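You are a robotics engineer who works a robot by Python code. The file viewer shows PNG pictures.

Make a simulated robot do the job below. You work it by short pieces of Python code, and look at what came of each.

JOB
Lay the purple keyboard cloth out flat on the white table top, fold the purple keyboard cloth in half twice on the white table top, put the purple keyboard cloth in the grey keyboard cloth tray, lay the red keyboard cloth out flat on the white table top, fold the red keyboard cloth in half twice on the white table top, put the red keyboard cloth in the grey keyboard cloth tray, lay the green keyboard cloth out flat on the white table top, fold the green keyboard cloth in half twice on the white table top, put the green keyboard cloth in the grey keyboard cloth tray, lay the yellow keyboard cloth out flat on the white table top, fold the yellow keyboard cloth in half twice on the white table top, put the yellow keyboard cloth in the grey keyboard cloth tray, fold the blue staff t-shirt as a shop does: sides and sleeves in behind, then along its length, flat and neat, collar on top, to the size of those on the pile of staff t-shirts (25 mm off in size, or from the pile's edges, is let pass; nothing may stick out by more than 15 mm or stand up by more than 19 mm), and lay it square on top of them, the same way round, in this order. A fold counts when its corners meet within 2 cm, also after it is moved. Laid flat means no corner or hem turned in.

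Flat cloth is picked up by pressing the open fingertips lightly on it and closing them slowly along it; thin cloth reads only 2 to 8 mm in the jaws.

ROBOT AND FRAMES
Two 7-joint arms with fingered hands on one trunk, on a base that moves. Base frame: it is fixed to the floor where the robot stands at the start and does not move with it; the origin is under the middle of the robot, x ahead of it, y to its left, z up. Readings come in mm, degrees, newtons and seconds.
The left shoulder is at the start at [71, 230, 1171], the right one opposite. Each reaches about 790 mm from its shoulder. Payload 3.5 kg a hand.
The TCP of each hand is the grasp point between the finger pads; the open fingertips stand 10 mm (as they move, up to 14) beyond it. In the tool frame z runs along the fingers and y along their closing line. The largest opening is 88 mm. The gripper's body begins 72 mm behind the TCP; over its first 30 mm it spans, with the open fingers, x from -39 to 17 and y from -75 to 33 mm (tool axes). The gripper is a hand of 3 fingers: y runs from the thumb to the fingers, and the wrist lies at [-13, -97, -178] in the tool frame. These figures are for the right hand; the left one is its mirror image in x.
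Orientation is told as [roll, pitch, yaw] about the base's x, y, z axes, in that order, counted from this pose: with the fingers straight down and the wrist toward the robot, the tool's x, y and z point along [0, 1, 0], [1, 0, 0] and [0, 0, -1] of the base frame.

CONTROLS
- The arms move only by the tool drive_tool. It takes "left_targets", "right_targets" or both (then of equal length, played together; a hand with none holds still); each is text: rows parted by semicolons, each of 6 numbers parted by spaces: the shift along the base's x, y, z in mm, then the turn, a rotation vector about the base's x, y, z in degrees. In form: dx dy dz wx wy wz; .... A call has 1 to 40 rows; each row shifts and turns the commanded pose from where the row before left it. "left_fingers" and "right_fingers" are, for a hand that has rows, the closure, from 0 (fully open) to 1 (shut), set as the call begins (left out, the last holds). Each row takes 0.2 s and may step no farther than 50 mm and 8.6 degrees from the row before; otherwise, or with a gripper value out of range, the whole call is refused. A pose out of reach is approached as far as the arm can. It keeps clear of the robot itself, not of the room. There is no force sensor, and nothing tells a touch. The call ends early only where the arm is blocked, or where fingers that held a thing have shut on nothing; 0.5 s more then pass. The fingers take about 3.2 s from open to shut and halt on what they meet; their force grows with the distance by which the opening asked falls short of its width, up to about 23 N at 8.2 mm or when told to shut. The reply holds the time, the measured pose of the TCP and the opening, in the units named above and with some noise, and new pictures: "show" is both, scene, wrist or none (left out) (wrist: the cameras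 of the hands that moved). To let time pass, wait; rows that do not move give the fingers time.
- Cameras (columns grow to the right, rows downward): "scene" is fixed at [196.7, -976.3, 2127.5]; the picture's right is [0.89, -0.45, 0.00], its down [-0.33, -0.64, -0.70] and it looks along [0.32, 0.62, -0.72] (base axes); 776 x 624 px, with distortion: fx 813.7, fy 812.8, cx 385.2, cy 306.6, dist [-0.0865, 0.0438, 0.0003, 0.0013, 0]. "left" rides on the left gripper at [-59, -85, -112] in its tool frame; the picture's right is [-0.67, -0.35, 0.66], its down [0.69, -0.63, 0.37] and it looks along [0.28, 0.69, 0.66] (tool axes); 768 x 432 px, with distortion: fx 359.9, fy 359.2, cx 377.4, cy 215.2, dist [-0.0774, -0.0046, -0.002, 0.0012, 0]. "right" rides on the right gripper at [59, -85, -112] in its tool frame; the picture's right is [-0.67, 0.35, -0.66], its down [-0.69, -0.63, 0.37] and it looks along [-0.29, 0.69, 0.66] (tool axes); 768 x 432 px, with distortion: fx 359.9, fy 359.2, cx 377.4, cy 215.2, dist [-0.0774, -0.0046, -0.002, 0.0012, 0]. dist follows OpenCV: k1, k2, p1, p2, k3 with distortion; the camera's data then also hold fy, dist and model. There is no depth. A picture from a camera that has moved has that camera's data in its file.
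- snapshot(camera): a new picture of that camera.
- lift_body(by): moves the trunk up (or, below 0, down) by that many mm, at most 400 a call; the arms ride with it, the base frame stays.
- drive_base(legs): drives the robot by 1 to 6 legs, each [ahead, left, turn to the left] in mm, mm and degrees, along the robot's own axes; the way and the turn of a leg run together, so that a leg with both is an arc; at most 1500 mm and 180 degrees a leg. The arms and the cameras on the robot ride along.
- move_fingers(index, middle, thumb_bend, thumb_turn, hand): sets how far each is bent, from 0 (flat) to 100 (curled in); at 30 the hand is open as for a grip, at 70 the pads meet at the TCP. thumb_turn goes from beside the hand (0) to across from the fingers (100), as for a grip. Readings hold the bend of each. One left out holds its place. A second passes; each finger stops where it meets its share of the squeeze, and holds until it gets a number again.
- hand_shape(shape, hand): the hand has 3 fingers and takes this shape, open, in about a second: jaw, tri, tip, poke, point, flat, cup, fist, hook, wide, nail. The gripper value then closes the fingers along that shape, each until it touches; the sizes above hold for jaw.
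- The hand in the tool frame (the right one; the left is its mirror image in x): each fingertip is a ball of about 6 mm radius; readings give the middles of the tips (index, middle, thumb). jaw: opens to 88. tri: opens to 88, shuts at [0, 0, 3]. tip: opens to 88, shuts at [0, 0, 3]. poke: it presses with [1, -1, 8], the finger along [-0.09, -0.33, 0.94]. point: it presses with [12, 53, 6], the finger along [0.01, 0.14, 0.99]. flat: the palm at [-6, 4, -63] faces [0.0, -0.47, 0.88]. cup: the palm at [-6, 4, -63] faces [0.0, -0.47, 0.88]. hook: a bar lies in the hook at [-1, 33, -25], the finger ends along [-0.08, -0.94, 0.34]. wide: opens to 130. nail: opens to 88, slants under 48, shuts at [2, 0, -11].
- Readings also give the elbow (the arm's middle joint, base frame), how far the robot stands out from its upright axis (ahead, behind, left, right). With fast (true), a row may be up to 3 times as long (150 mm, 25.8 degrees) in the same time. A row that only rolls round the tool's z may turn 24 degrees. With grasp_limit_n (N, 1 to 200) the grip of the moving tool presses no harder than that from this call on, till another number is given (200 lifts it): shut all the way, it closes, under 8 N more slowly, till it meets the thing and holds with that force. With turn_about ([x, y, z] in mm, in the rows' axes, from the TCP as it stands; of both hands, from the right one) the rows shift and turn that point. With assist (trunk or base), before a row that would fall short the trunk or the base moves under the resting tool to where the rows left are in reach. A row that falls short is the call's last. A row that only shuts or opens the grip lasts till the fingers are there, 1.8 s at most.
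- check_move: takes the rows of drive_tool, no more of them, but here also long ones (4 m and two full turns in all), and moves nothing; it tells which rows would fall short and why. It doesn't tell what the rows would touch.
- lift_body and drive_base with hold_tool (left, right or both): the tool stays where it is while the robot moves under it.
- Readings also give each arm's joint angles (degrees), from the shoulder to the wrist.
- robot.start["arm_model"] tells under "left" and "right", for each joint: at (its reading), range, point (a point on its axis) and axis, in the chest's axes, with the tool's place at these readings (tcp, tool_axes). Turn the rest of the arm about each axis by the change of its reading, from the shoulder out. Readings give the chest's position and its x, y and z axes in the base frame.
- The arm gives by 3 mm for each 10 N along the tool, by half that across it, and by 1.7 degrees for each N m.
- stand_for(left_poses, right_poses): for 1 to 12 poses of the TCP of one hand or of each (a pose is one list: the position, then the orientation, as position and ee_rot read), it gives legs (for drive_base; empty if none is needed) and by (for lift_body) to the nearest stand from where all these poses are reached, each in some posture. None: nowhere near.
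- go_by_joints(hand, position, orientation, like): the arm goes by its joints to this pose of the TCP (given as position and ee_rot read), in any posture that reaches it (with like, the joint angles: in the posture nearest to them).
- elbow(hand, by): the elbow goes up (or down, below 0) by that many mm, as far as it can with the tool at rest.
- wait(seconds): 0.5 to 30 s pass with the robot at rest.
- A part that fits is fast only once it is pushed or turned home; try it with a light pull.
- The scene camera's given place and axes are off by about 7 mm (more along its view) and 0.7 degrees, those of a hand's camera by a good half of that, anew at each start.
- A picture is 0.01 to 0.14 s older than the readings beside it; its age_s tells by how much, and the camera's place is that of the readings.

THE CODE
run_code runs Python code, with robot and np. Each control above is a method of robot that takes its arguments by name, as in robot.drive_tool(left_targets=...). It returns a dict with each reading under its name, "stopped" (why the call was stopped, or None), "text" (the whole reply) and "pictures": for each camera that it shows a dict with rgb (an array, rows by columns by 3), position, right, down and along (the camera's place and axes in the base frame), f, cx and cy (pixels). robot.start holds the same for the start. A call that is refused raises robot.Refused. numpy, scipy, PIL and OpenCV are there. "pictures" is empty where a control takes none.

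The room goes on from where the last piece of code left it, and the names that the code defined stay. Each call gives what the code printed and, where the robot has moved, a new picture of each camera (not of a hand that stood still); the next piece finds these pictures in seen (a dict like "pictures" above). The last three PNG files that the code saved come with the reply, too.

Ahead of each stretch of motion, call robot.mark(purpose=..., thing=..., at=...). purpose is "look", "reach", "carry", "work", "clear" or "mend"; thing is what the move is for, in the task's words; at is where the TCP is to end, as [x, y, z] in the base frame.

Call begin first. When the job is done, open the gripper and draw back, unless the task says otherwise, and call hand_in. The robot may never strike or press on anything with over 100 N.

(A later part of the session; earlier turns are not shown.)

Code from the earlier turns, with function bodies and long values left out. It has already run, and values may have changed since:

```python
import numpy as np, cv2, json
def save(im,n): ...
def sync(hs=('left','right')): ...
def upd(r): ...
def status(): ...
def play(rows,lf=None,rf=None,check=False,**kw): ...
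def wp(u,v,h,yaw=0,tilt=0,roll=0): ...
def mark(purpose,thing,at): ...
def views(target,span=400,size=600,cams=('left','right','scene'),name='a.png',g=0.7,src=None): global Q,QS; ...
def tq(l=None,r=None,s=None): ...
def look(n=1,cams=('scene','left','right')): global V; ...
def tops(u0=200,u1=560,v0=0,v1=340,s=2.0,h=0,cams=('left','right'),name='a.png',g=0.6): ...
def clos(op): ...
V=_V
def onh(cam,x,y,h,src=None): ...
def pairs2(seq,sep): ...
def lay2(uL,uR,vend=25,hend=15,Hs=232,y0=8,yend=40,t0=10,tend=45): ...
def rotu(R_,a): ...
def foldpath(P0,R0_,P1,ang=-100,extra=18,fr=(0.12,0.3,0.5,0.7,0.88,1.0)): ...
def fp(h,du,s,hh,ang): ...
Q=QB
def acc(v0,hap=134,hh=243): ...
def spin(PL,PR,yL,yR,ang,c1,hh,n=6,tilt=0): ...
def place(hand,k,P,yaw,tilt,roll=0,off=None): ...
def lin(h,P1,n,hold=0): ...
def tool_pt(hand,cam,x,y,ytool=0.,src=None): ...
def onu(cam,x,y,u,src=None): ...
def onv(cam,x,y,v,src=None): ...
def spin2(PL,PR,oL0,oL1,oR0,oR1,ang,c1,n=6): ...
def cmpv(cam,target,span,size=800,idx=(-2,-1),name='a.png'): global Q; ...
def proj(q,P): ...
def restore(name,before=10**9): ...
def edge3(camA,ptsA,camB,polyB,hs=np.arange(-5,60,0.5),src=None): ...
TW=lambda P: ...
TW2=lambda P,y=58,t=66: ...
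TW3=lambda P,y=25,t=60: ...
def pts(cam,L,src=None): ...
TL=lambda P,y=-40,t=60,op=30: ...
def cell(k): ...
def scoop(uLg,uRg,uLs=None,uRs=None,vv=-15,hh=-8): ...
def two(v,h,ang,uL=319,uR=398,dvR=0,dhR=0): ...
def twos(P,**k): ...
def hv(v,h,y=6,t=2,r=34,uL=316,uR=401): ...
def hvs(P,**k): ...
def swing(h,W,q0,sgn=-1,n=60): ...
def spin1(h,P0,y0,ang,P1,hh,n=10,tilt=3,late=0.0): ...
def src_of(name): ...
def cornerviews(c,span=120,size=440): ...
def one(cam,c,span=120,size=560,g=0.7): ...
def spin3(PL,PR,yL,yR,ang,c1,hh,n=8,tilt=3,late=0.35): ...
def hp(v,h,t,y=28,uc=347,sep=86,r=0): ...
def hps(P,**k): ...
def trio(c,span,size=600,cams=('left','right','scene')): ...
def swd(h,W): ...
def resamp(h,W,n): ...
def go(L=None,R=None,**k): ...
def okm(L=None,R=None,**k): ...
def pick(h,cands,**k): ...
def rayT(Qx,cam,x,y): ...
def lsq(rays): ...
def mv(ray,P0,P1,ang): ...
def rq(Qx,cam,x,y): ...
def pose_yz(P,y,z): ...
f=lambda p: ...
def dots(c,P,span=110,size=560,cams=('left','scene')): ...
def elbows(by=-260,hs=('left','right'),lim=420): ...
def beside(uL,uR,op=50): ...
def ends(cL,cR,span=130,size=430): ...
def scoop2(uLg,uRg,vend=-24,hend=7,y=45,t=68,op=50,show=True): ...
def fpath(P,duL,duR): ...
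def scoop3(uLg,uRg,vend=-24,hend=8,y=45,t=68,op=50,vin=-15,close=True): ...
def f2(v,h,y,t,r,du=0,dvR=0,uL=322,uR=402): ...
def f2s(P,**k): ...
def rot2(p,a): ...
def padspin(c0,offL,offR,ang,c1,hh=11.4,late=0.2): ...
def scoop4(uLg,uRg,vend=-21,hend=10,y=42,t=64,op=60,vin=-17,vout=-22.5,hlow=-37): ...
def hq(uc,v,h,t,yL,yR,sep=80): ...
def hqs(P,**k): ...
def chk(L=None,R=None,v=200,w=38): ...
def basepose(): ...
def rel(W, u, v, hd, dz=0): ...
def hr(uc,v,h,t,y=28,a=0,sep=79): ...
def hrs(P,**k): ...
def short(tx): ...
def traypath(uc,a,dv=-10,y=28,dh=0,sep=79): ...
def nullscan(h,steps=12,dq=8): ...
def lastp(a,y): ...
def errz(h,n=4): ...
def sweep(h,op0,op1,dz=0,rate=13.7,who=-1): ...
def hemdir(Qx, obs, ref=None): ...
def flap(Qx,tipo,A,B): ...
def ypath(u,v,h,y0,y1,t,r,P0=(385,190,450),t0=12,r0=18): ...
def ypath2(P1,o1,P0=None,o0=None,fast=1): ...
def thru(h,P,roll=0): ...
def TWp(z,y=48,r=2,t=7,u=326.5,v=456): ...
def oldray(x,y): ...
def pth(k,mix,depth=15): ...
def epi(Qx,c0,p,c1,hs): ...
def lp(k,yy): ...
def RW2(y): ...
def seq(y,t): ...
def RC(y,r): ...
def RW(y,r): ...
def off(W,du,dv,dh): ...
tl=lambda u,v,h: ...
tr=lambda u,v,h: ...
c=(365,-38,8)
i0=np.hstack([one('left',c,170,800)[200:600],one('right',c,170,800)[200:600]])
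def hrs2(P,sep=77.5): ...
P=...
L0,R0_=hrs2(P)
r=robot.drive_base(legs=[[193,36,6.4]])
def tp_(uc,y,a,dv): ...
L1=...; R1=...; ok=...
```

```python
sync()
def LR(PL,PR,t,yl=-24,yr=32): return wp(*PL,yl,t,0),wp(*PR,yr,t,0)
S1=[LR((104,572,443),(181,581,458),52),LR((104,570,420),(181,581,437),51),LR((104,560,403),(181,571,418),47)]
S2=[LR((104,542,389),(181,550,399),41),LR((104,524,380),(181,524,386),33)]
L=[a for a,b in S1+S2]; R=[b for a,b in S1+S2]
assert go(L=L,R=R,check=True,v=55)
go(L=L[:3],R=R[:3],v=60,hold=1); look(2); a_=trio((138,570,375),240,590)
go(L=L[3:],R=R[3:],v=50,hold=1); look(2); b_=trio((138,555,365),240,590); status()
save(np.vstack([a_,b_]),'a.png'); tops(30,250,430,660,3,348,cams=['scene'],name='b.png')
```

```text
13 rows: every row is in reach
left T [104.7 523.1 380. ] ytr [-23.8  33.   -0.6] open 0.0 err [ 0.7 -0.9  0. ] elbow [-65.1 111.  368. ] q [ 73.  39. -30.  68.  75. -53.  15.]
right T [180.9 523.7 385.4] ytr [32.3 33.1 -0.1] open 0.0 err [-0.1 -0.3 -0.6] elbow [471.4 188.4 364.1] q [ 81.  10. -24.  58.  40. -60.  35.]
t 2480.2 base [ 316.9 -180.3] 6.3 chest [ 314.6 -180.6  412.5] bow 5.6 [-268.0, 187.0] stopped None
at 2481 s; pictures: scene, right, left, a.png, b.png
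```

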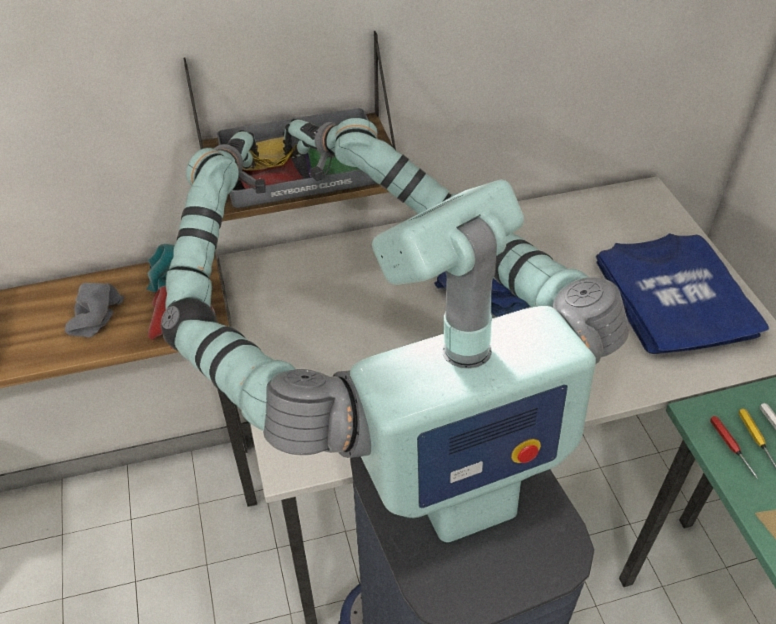

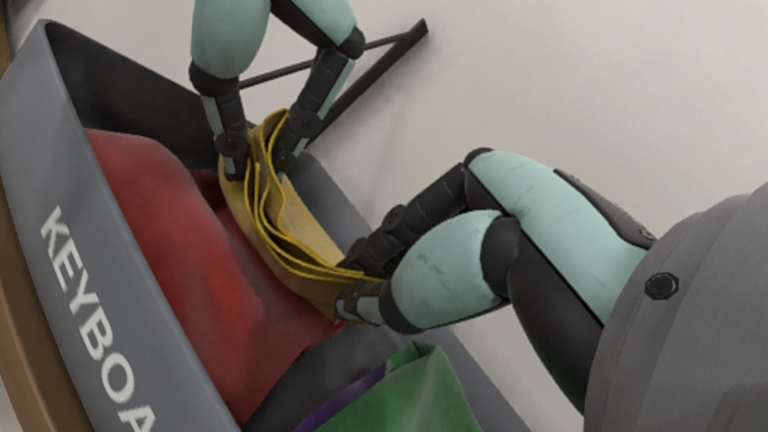

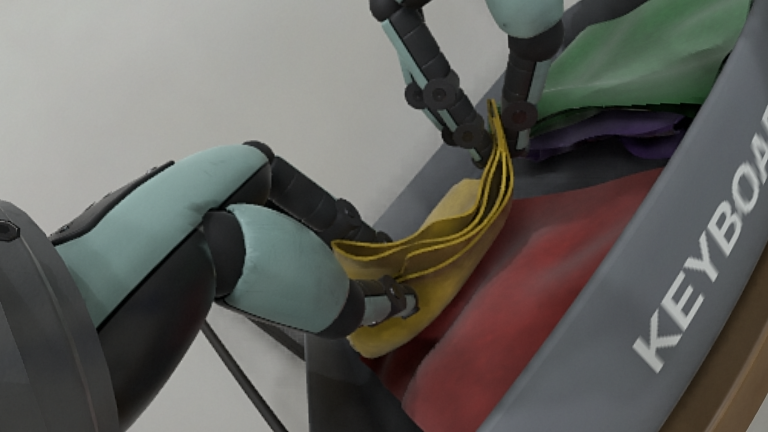

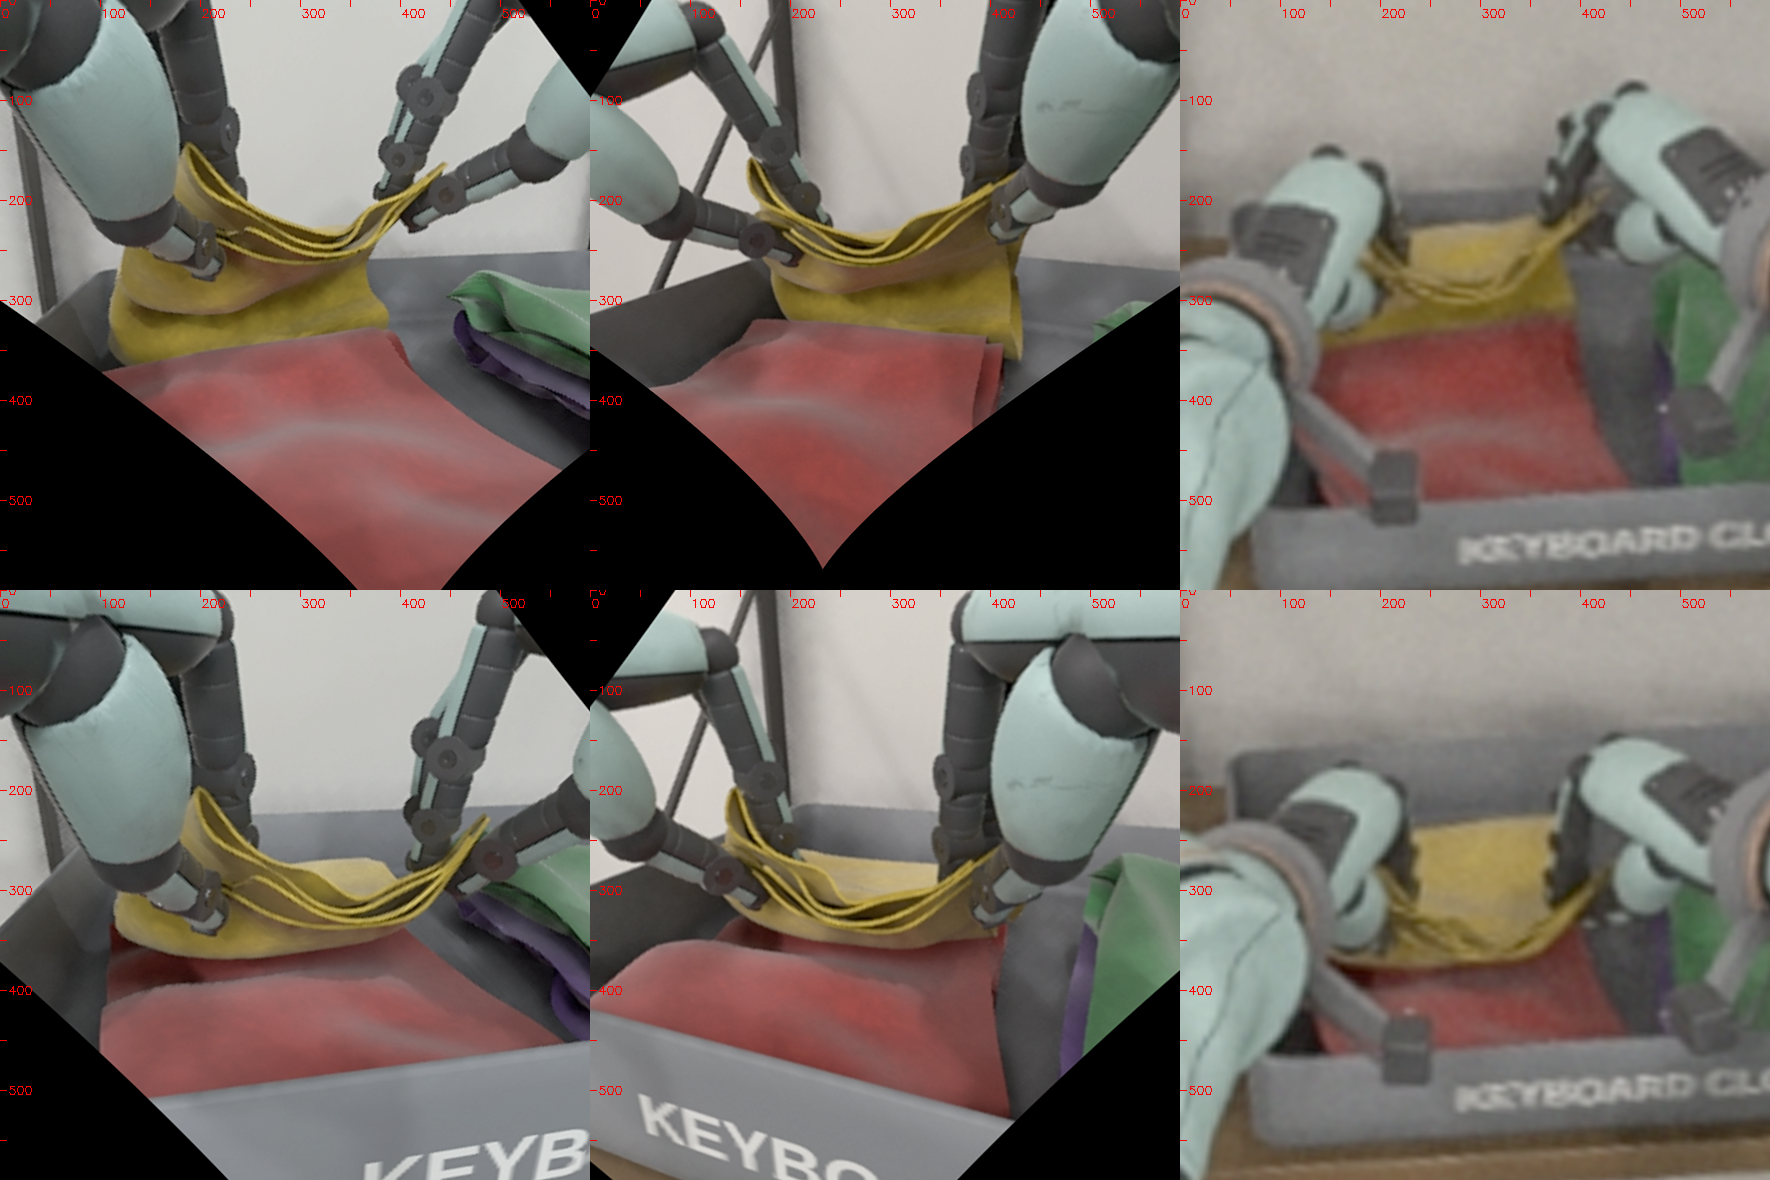

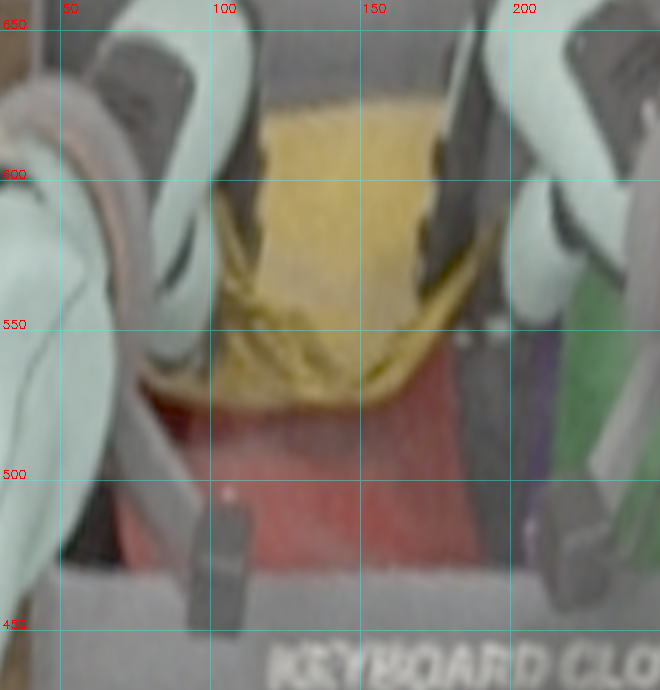

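```python
look(4); views((138,555,365),240,590,name='b.png')
for h in (345,350,355,360,365,370): print(h,onh('left',340,267,h,Q).round(),onh('right',300,268,h,Q).round(),onh('scene',330,229,h,Q).round())
views((130,540,358),170,880,cams=('left','right'),name='a.png',g=0.5)
save(np.hstack([one('right',(185,590,348),90,700,0.45),one('left',(75,560,350),110,700,0.45)]),'c.png')
```

```text
345 [186. 659. 345.] [106. 650. 345.] [160. 630. 345.]
350 [182. 642. 350.] [111. 635. 350.] [159. 623. 350.]
355 [177. 625. 355.] [117. 620. 355.] [158. 615. 355.]
360 [172. 608. 360.] [122. 605. 360.] [158. 608. 360.]
365 [167. 592. 365.] [128. 590. 365.] [157. 601. 365.]
370 [162. 575. 370.] [133. 575. 370.] [156. 594. 370.]
at 2481 s; pictures: b.png, a.png, c.png
```

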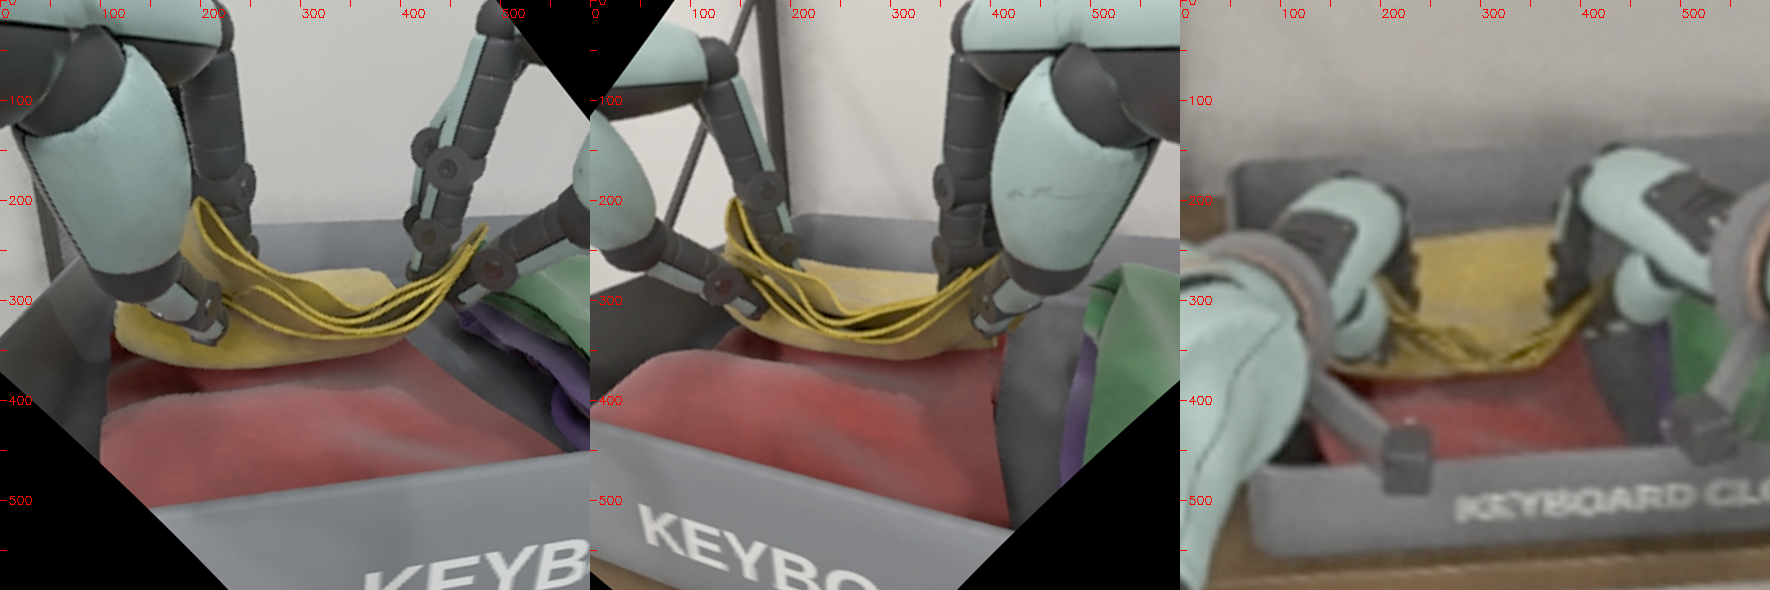

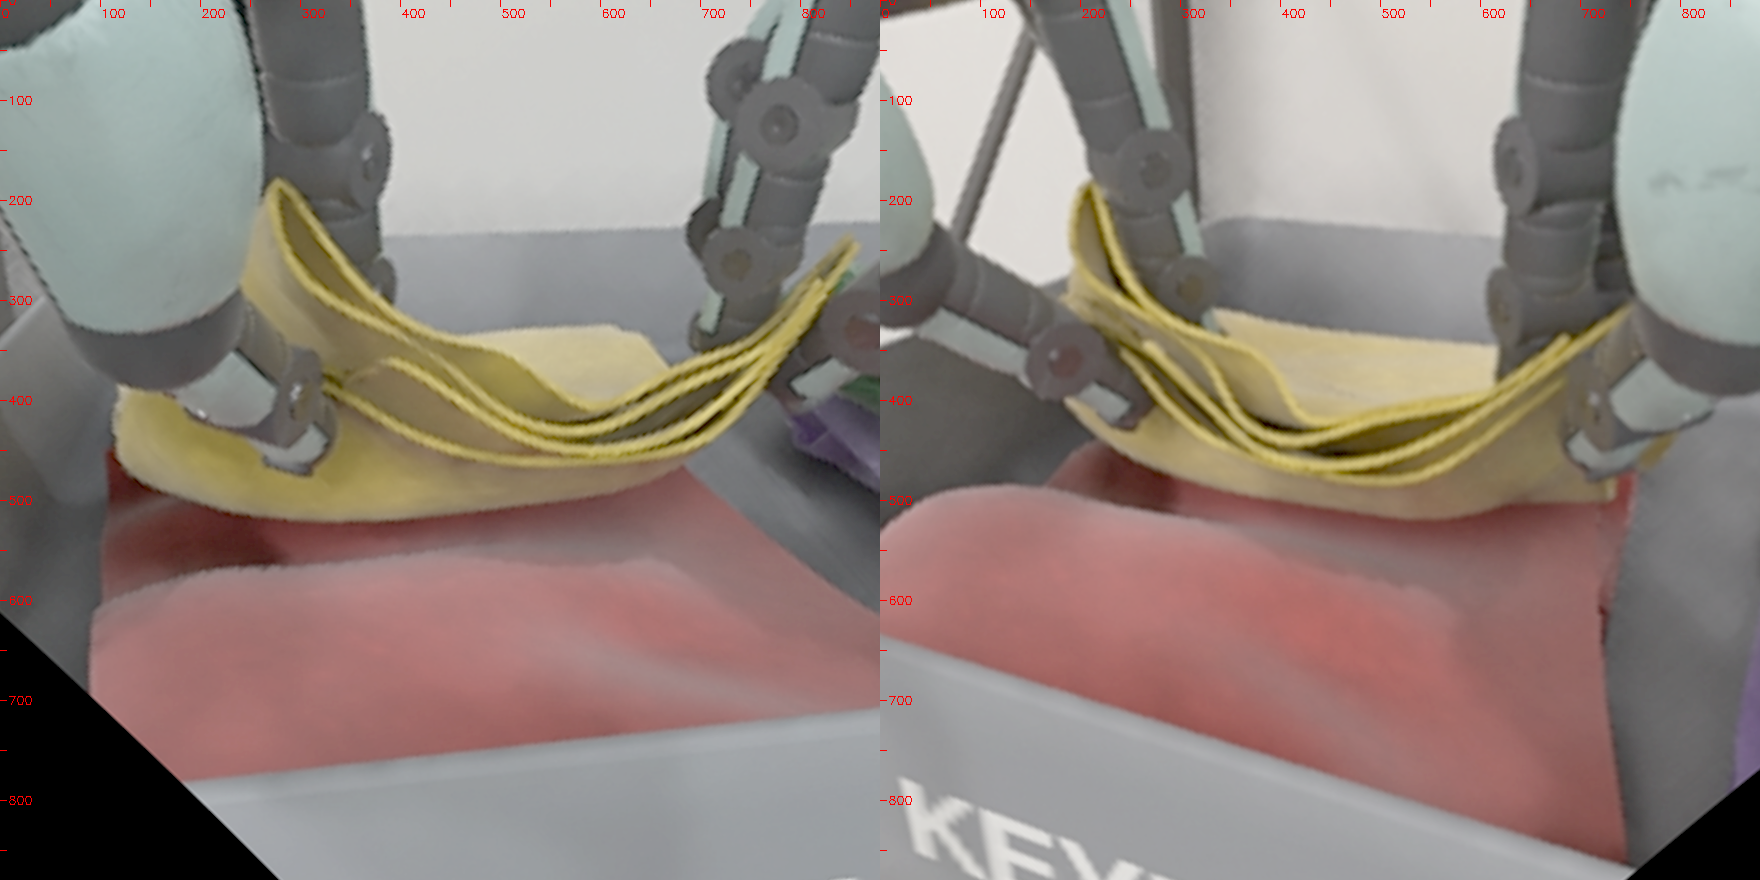

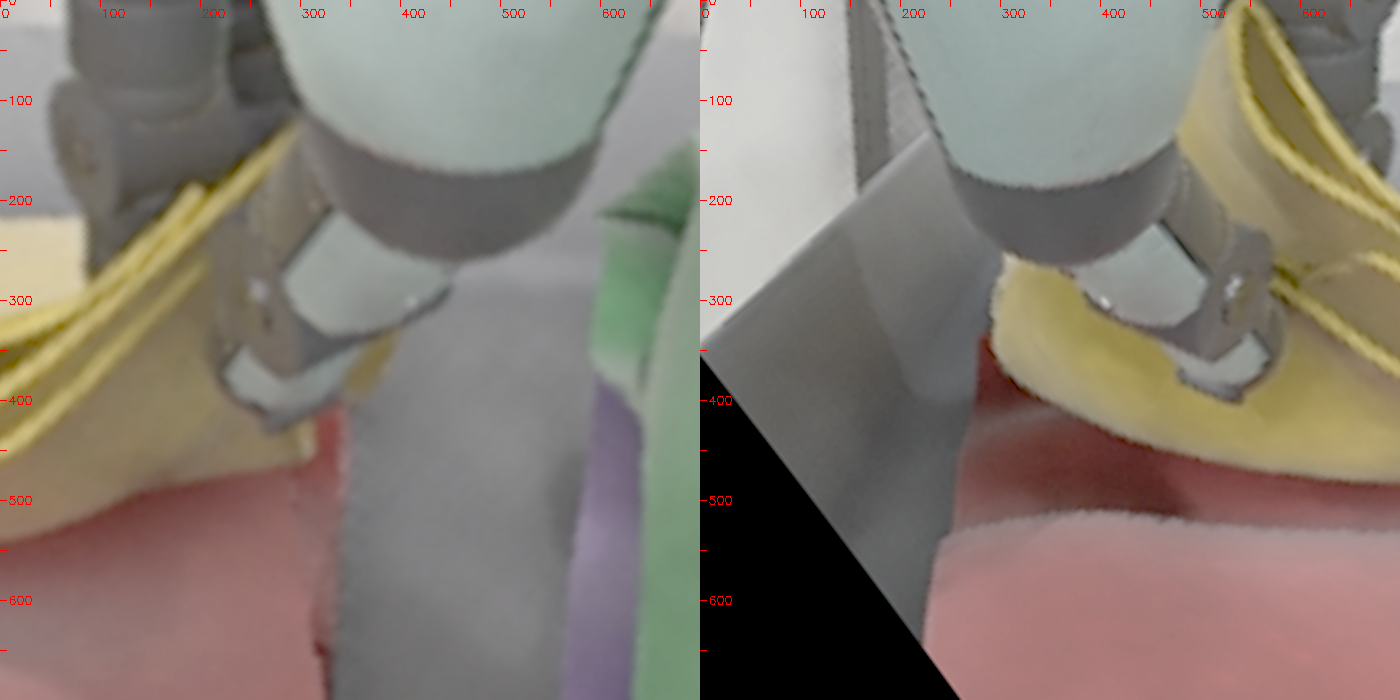

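```python
status()
for n in ['views','one','trio','LR','tq','tops','go','tipw','wp']:
    try: print(src_of(n)[:1500]); print('---')
    except Exception as e: print(n,e)
```

```text
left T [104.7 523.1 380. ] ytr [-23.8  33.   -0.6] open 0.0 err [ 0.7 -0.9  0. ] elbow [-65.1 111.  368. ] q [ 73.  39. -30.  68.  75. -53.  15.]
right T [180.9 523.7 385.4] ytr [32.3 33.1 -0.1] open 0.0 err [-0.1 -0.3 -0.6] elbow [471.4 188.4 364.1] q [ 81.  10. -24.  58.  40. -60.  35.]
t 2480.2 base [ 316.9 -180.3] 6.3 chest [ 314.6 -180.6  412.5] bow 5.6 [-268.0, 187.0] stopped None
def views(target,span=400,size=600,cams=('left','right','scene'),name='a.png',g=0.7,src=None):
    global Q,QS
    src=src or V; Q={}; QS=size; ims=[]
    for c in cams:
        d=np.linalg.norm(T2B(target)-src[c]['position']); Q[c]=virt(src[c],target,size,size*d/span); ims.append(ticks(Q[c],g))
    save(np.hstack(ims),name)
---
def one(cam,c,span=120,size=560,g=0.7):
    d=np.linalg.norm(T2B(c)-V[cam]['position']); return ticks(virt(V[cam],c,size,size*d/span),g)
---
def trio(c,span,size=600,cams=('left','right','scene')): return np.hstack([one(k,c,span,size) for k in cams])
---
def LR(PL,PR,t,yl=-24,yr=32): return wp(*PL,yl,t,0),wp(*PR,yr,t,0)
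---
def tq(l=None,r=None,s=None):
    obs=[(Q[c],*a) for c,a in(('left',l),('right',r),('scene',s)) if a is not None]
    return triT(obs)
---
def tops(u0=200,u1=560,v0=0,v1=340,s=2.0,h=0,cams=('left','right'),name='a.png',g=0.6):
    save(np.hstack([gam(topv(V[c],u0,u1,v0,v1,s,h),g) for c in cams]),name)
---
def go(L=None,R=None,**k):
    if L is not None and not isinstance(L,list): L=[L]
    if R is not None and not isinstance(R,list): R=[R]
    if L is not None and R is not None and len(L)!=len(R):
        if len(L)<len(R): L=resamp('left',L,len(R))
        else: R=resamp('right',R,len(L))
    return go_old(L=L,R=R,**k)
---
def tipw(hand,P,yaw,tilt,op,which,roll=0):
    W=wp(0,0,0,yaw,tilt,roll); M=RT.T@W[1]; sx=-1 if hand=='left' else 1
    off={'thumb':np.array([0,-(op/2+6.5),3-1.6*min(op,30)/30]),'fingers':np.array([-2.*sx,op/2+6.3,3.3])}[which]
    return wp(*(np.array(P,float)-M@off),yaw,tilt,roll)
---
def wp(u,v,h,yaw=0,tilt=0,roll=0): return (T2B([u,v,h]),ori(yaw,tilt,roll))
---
at 2481 s; pictures: none, as the robot has not moved
```

```python
look(1)
views((140,560,360),span=300,size=600,name='a.png')
save(np.hstack([V['left']['rgb'],V['right']['rgb']]),'b.png')
save(V['scene']['rgb'],'c.png')
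```

```text
at 2481 s; pictures: a.png, b.png, c.png
```

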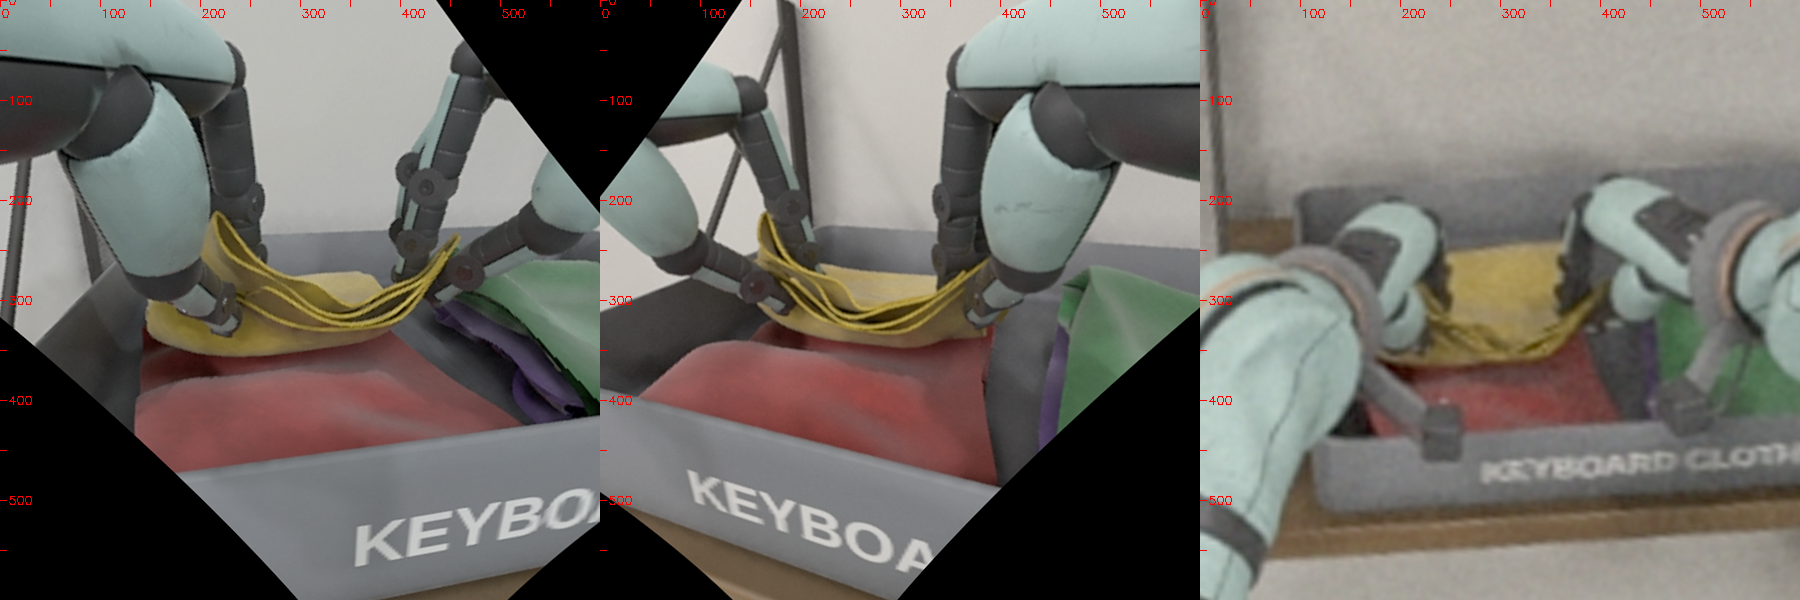

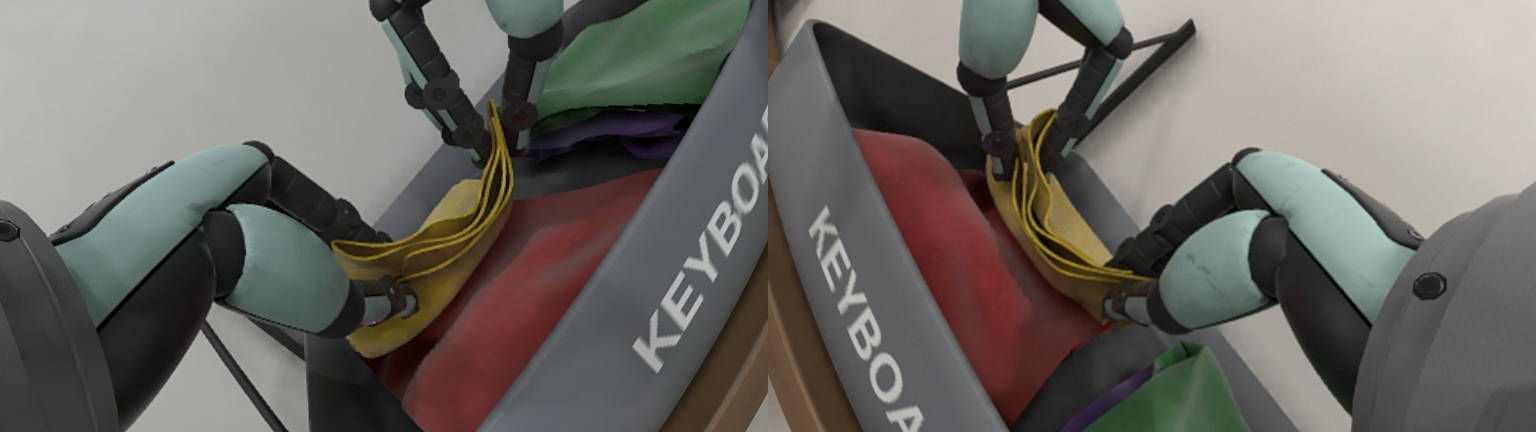

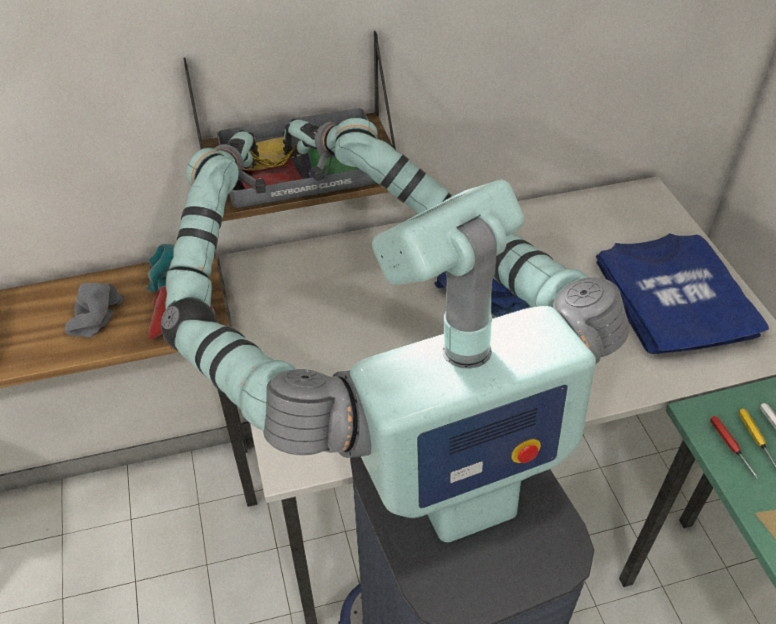

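```python
mark('carry','yellow keyboard cloth',(181,497,378))
L1,R1=LR((104,514,378),(181,509,383),30)
L2,R2=LR((104,505,373),(181,496,378),26)
print(chk([L1,L2],[R1,R2],25,15)[:2])
go(L=[L1,L2],R=[R1,R2],v=25,w=15,hold=2)
status()
look(1)
views((140,545,360),span=300,size=600,name='a.png')
save(np.hstack([V['left']['rgb'],V['right']['rgb']]),'b.png')
```

```text
(True, 7)
left T [105.6 503.8 372.9] ytr [-24.2  25.9  -0.3] open 0.0 err [ 1.6 -1.2 -0.1] elbow [-70. 110. 377.] q [ 74.  40. -32.  71.  79. -63.  21.]
right T [180.5 495.6 377.7] ytr [32.  26.5  0. ] open 0.0 err [-0.5 -0.4 -0.3] elbow [476.1 190.4 368. ] q [ 82.  12. -27.  63.  47. -72.  42.]
t 2483.1 base [ 316.9 -180.3] 6.3 chest [ 314.8 -180.6  412.3] bow 5.6 [-268.0, 187.0] stopped None
at 2483 s; pictures: scene, right, left, a.png, b.png
```

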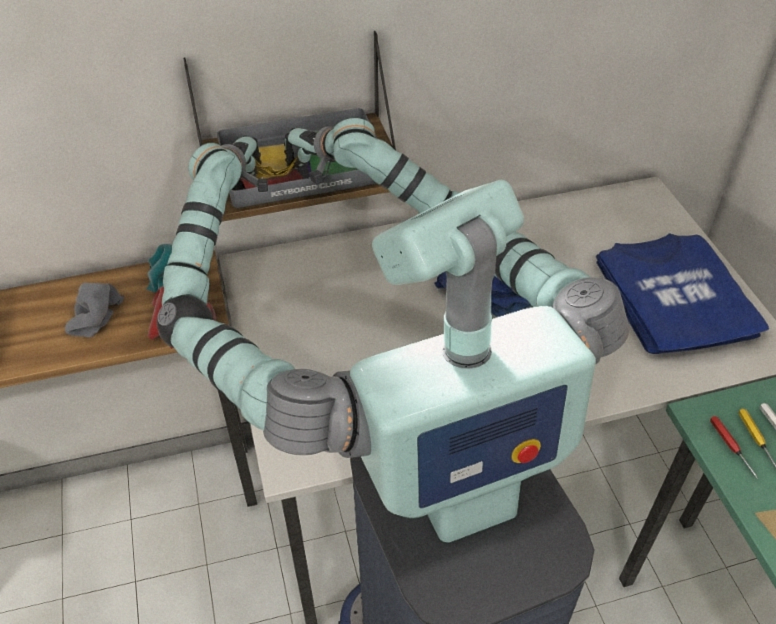

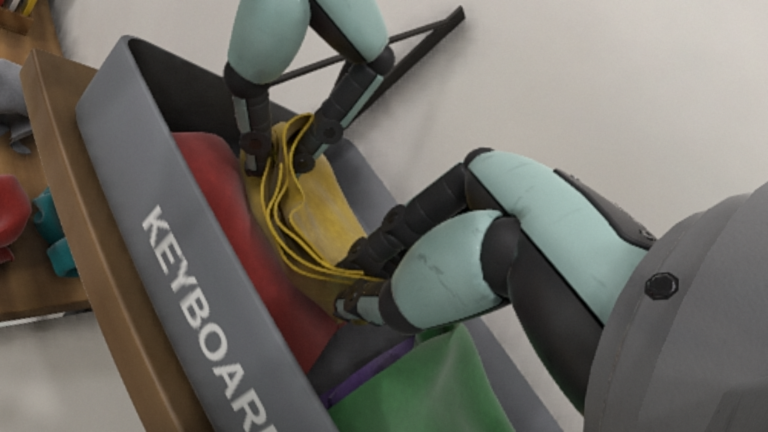

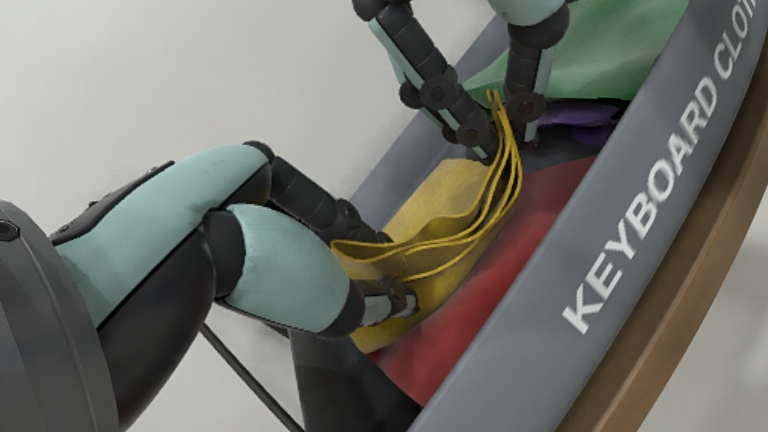

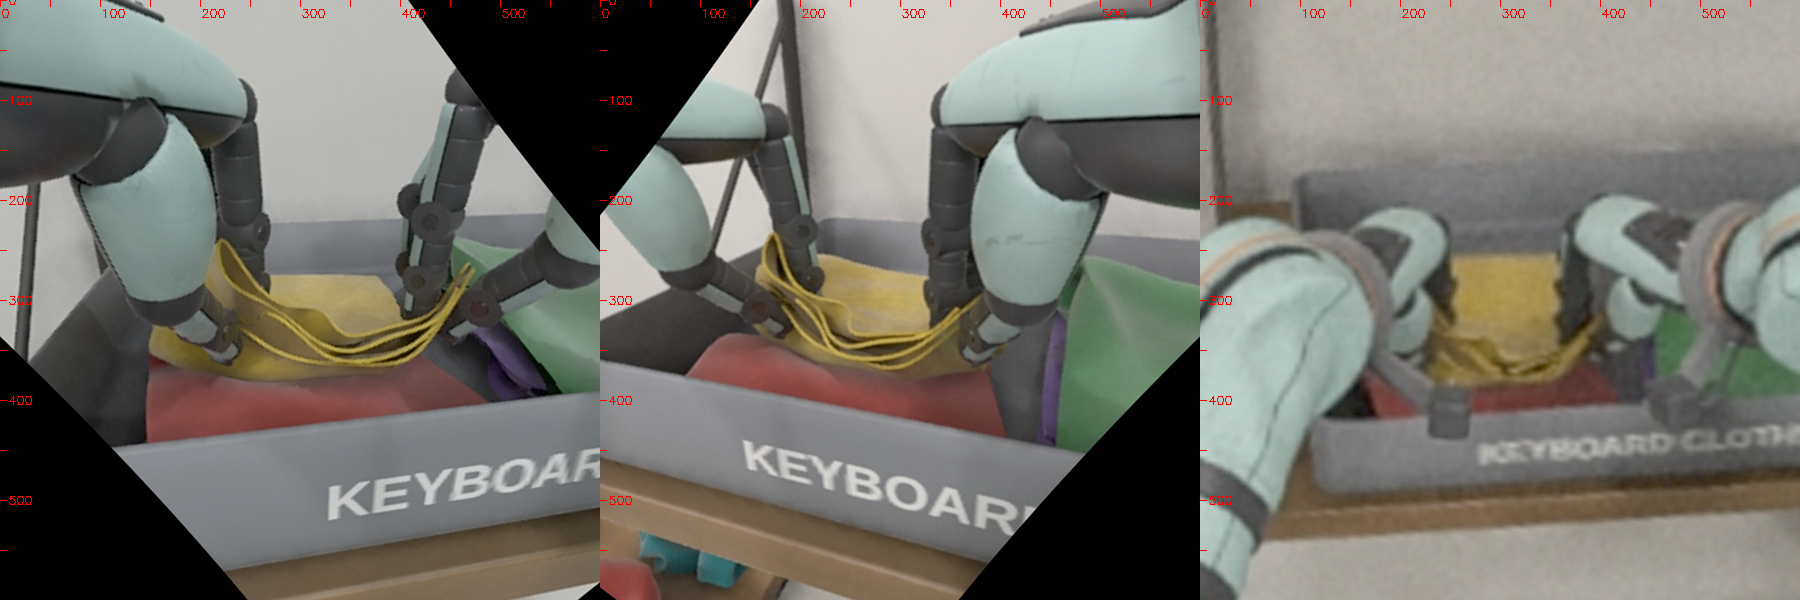

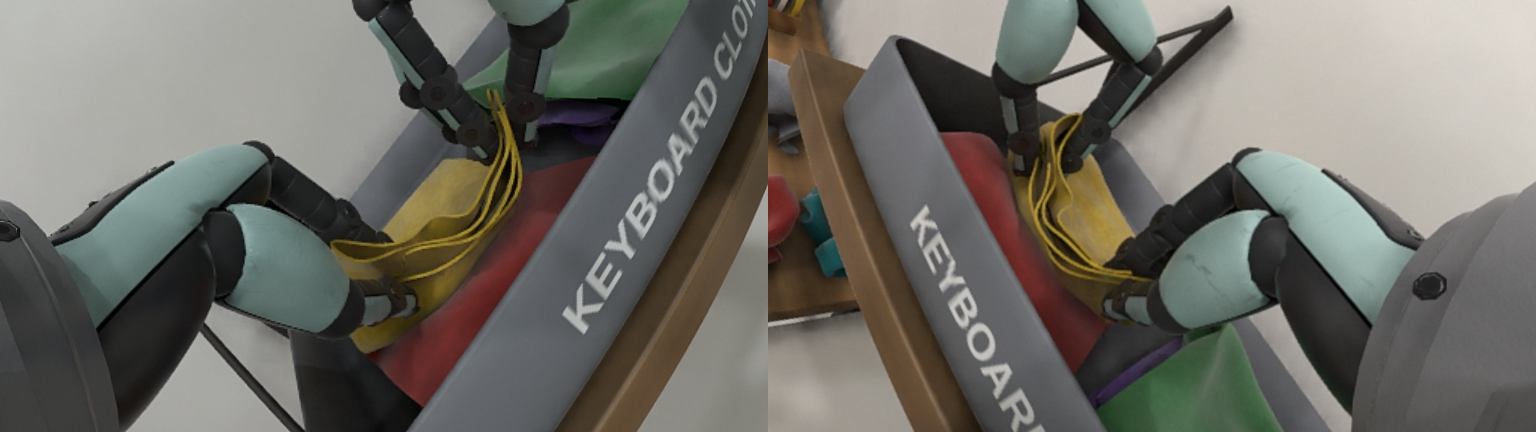

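```python
mark('clear','yellow keyboard cloth',(207,460,420))
L1,R1=LR((104,505,377),(181,496,382),26)
go(L=[L1],R=[R1],lf=clos(22),rf=clos(22),v=20,hold=3)
status()
look(1)
A=trio((140,520,365),260,560)
L2,R2=LR((98,494,382),(187,485,387),26)
go(L=[L2],R=[R2],v=40,hold=1)
look(1)
B=trio((140,520,365),260,560)
save(np.vstack([A,B]),'a.png')
```

```text
left T [104.5 504.5 377.7] ytr [-24.2  25.8  -0.2] open 22.8 err [ 0.5 -0.5  0.7] elbow [-69.2 111.2 381. ] q [ 75.  40. -32.  70.  79. -63.  20.]
right T [181.2 495.5 382.1] ytr [32.1 26.3 -0.1] open 22.8 err [ 0.2 -0.5  0.1] elbow [476.1 190.4 371. ] q [ 82.  12. -27.  63.  48. -72.  42.]
t 2484.9 base [ 316.9 -180.3] 6.3 chest [ 314.8 -180.6  412.3] bow 5.6 [-268.0, 187.0] stopped None
at 2486 s; pictures: scene, right, left, a.png
```

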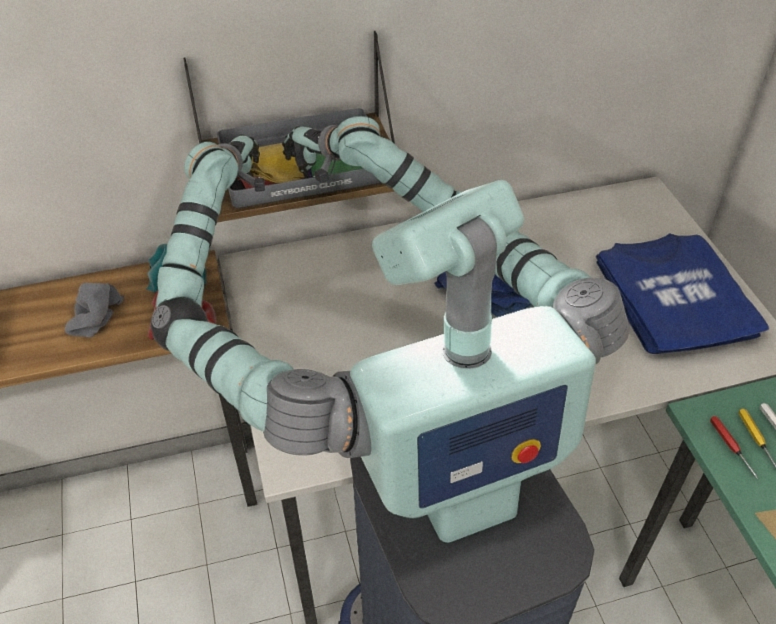

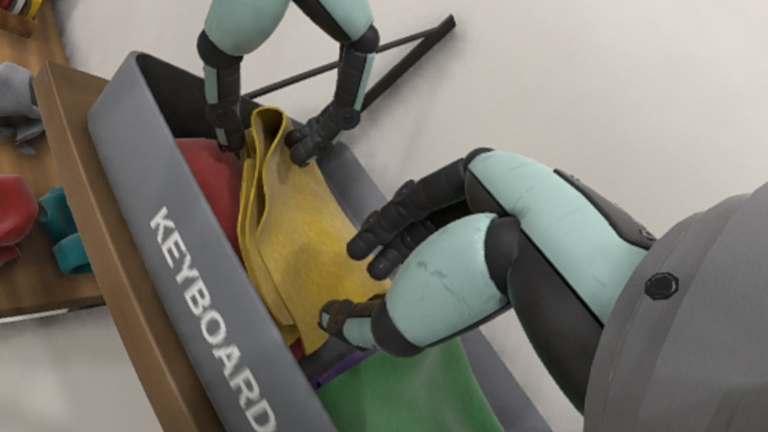

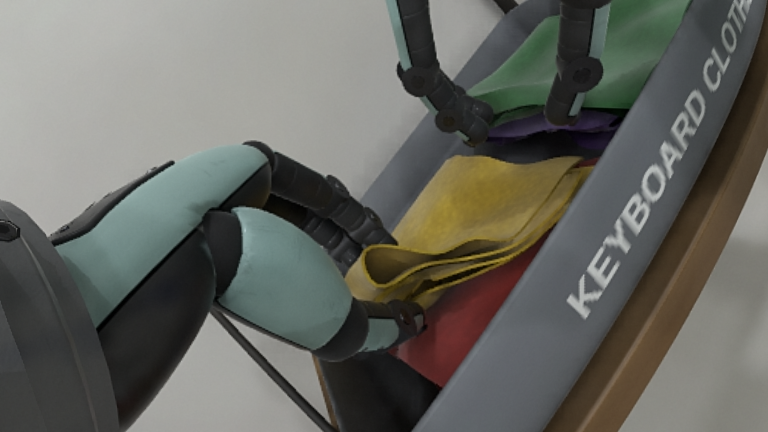

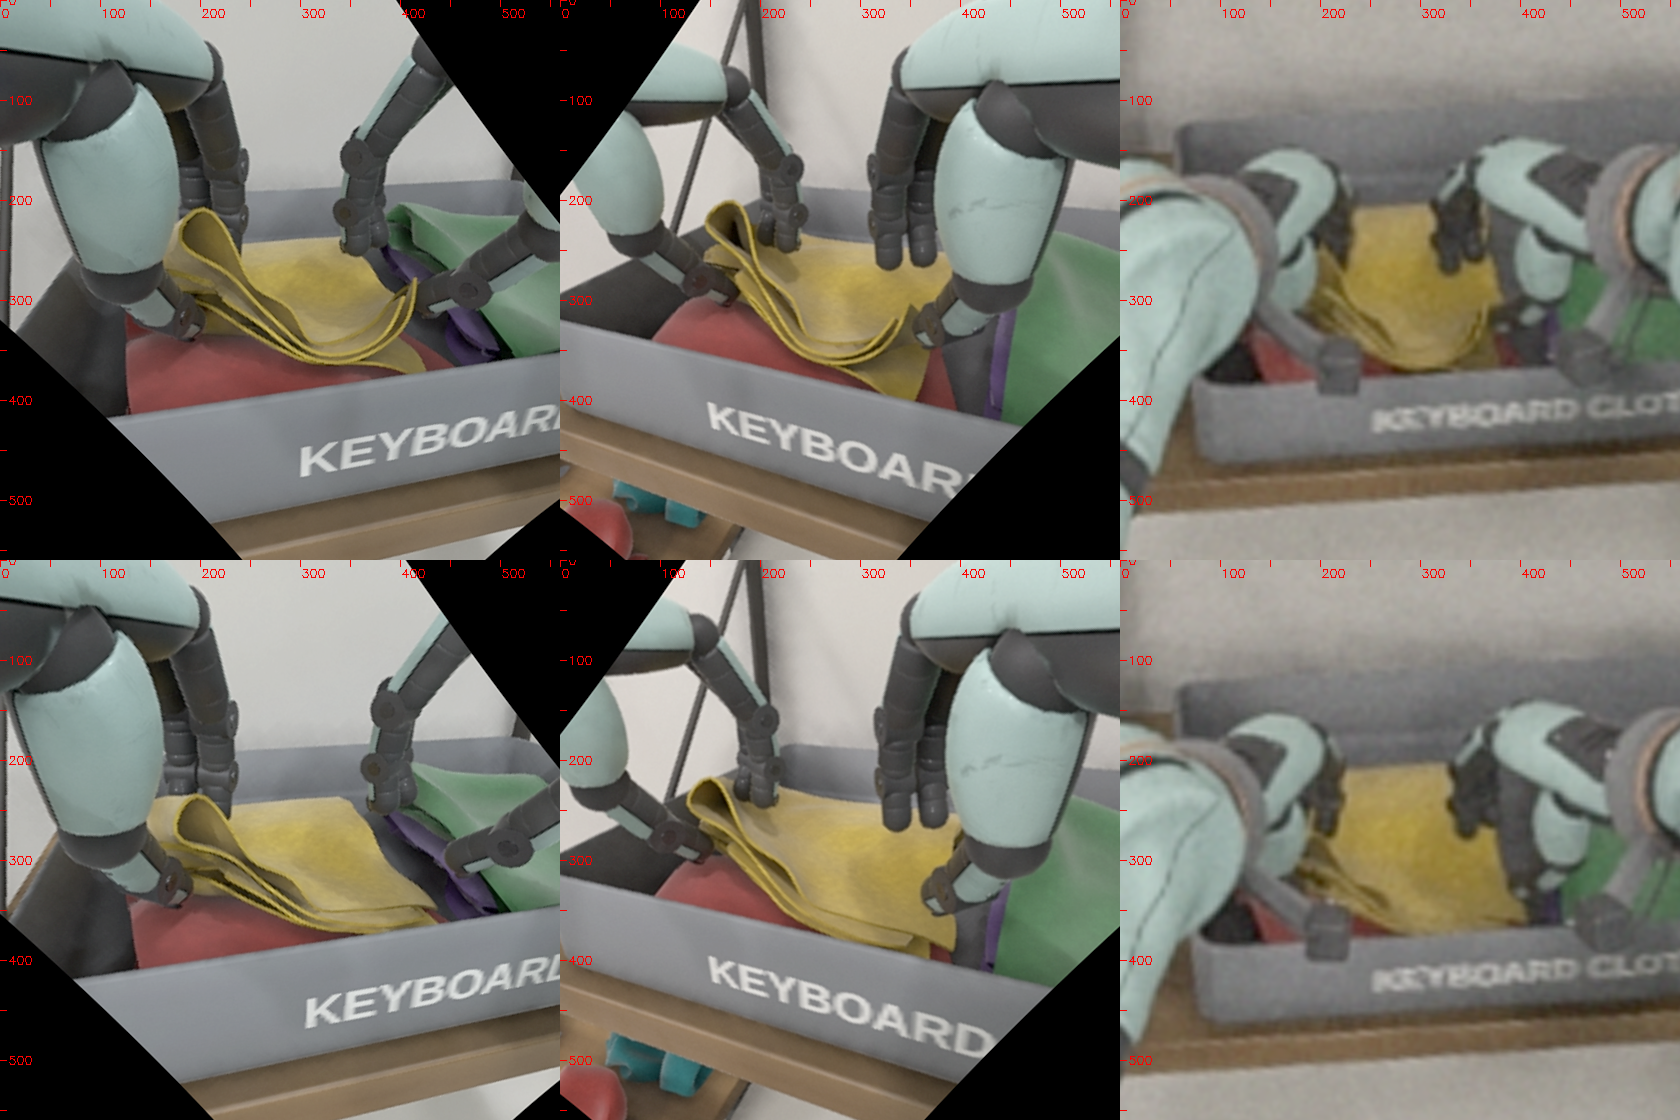

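```python
L2,R2=LR((89,481,391),(197,474,402),26)
go(L=[L2],R=[R2],v=35,hold=1)
look(1)
A=trio((130,500,365),240,560)
save(A,'a.png')
```

```text
at 2488 s; pictures: scene, right, left, a.png
```

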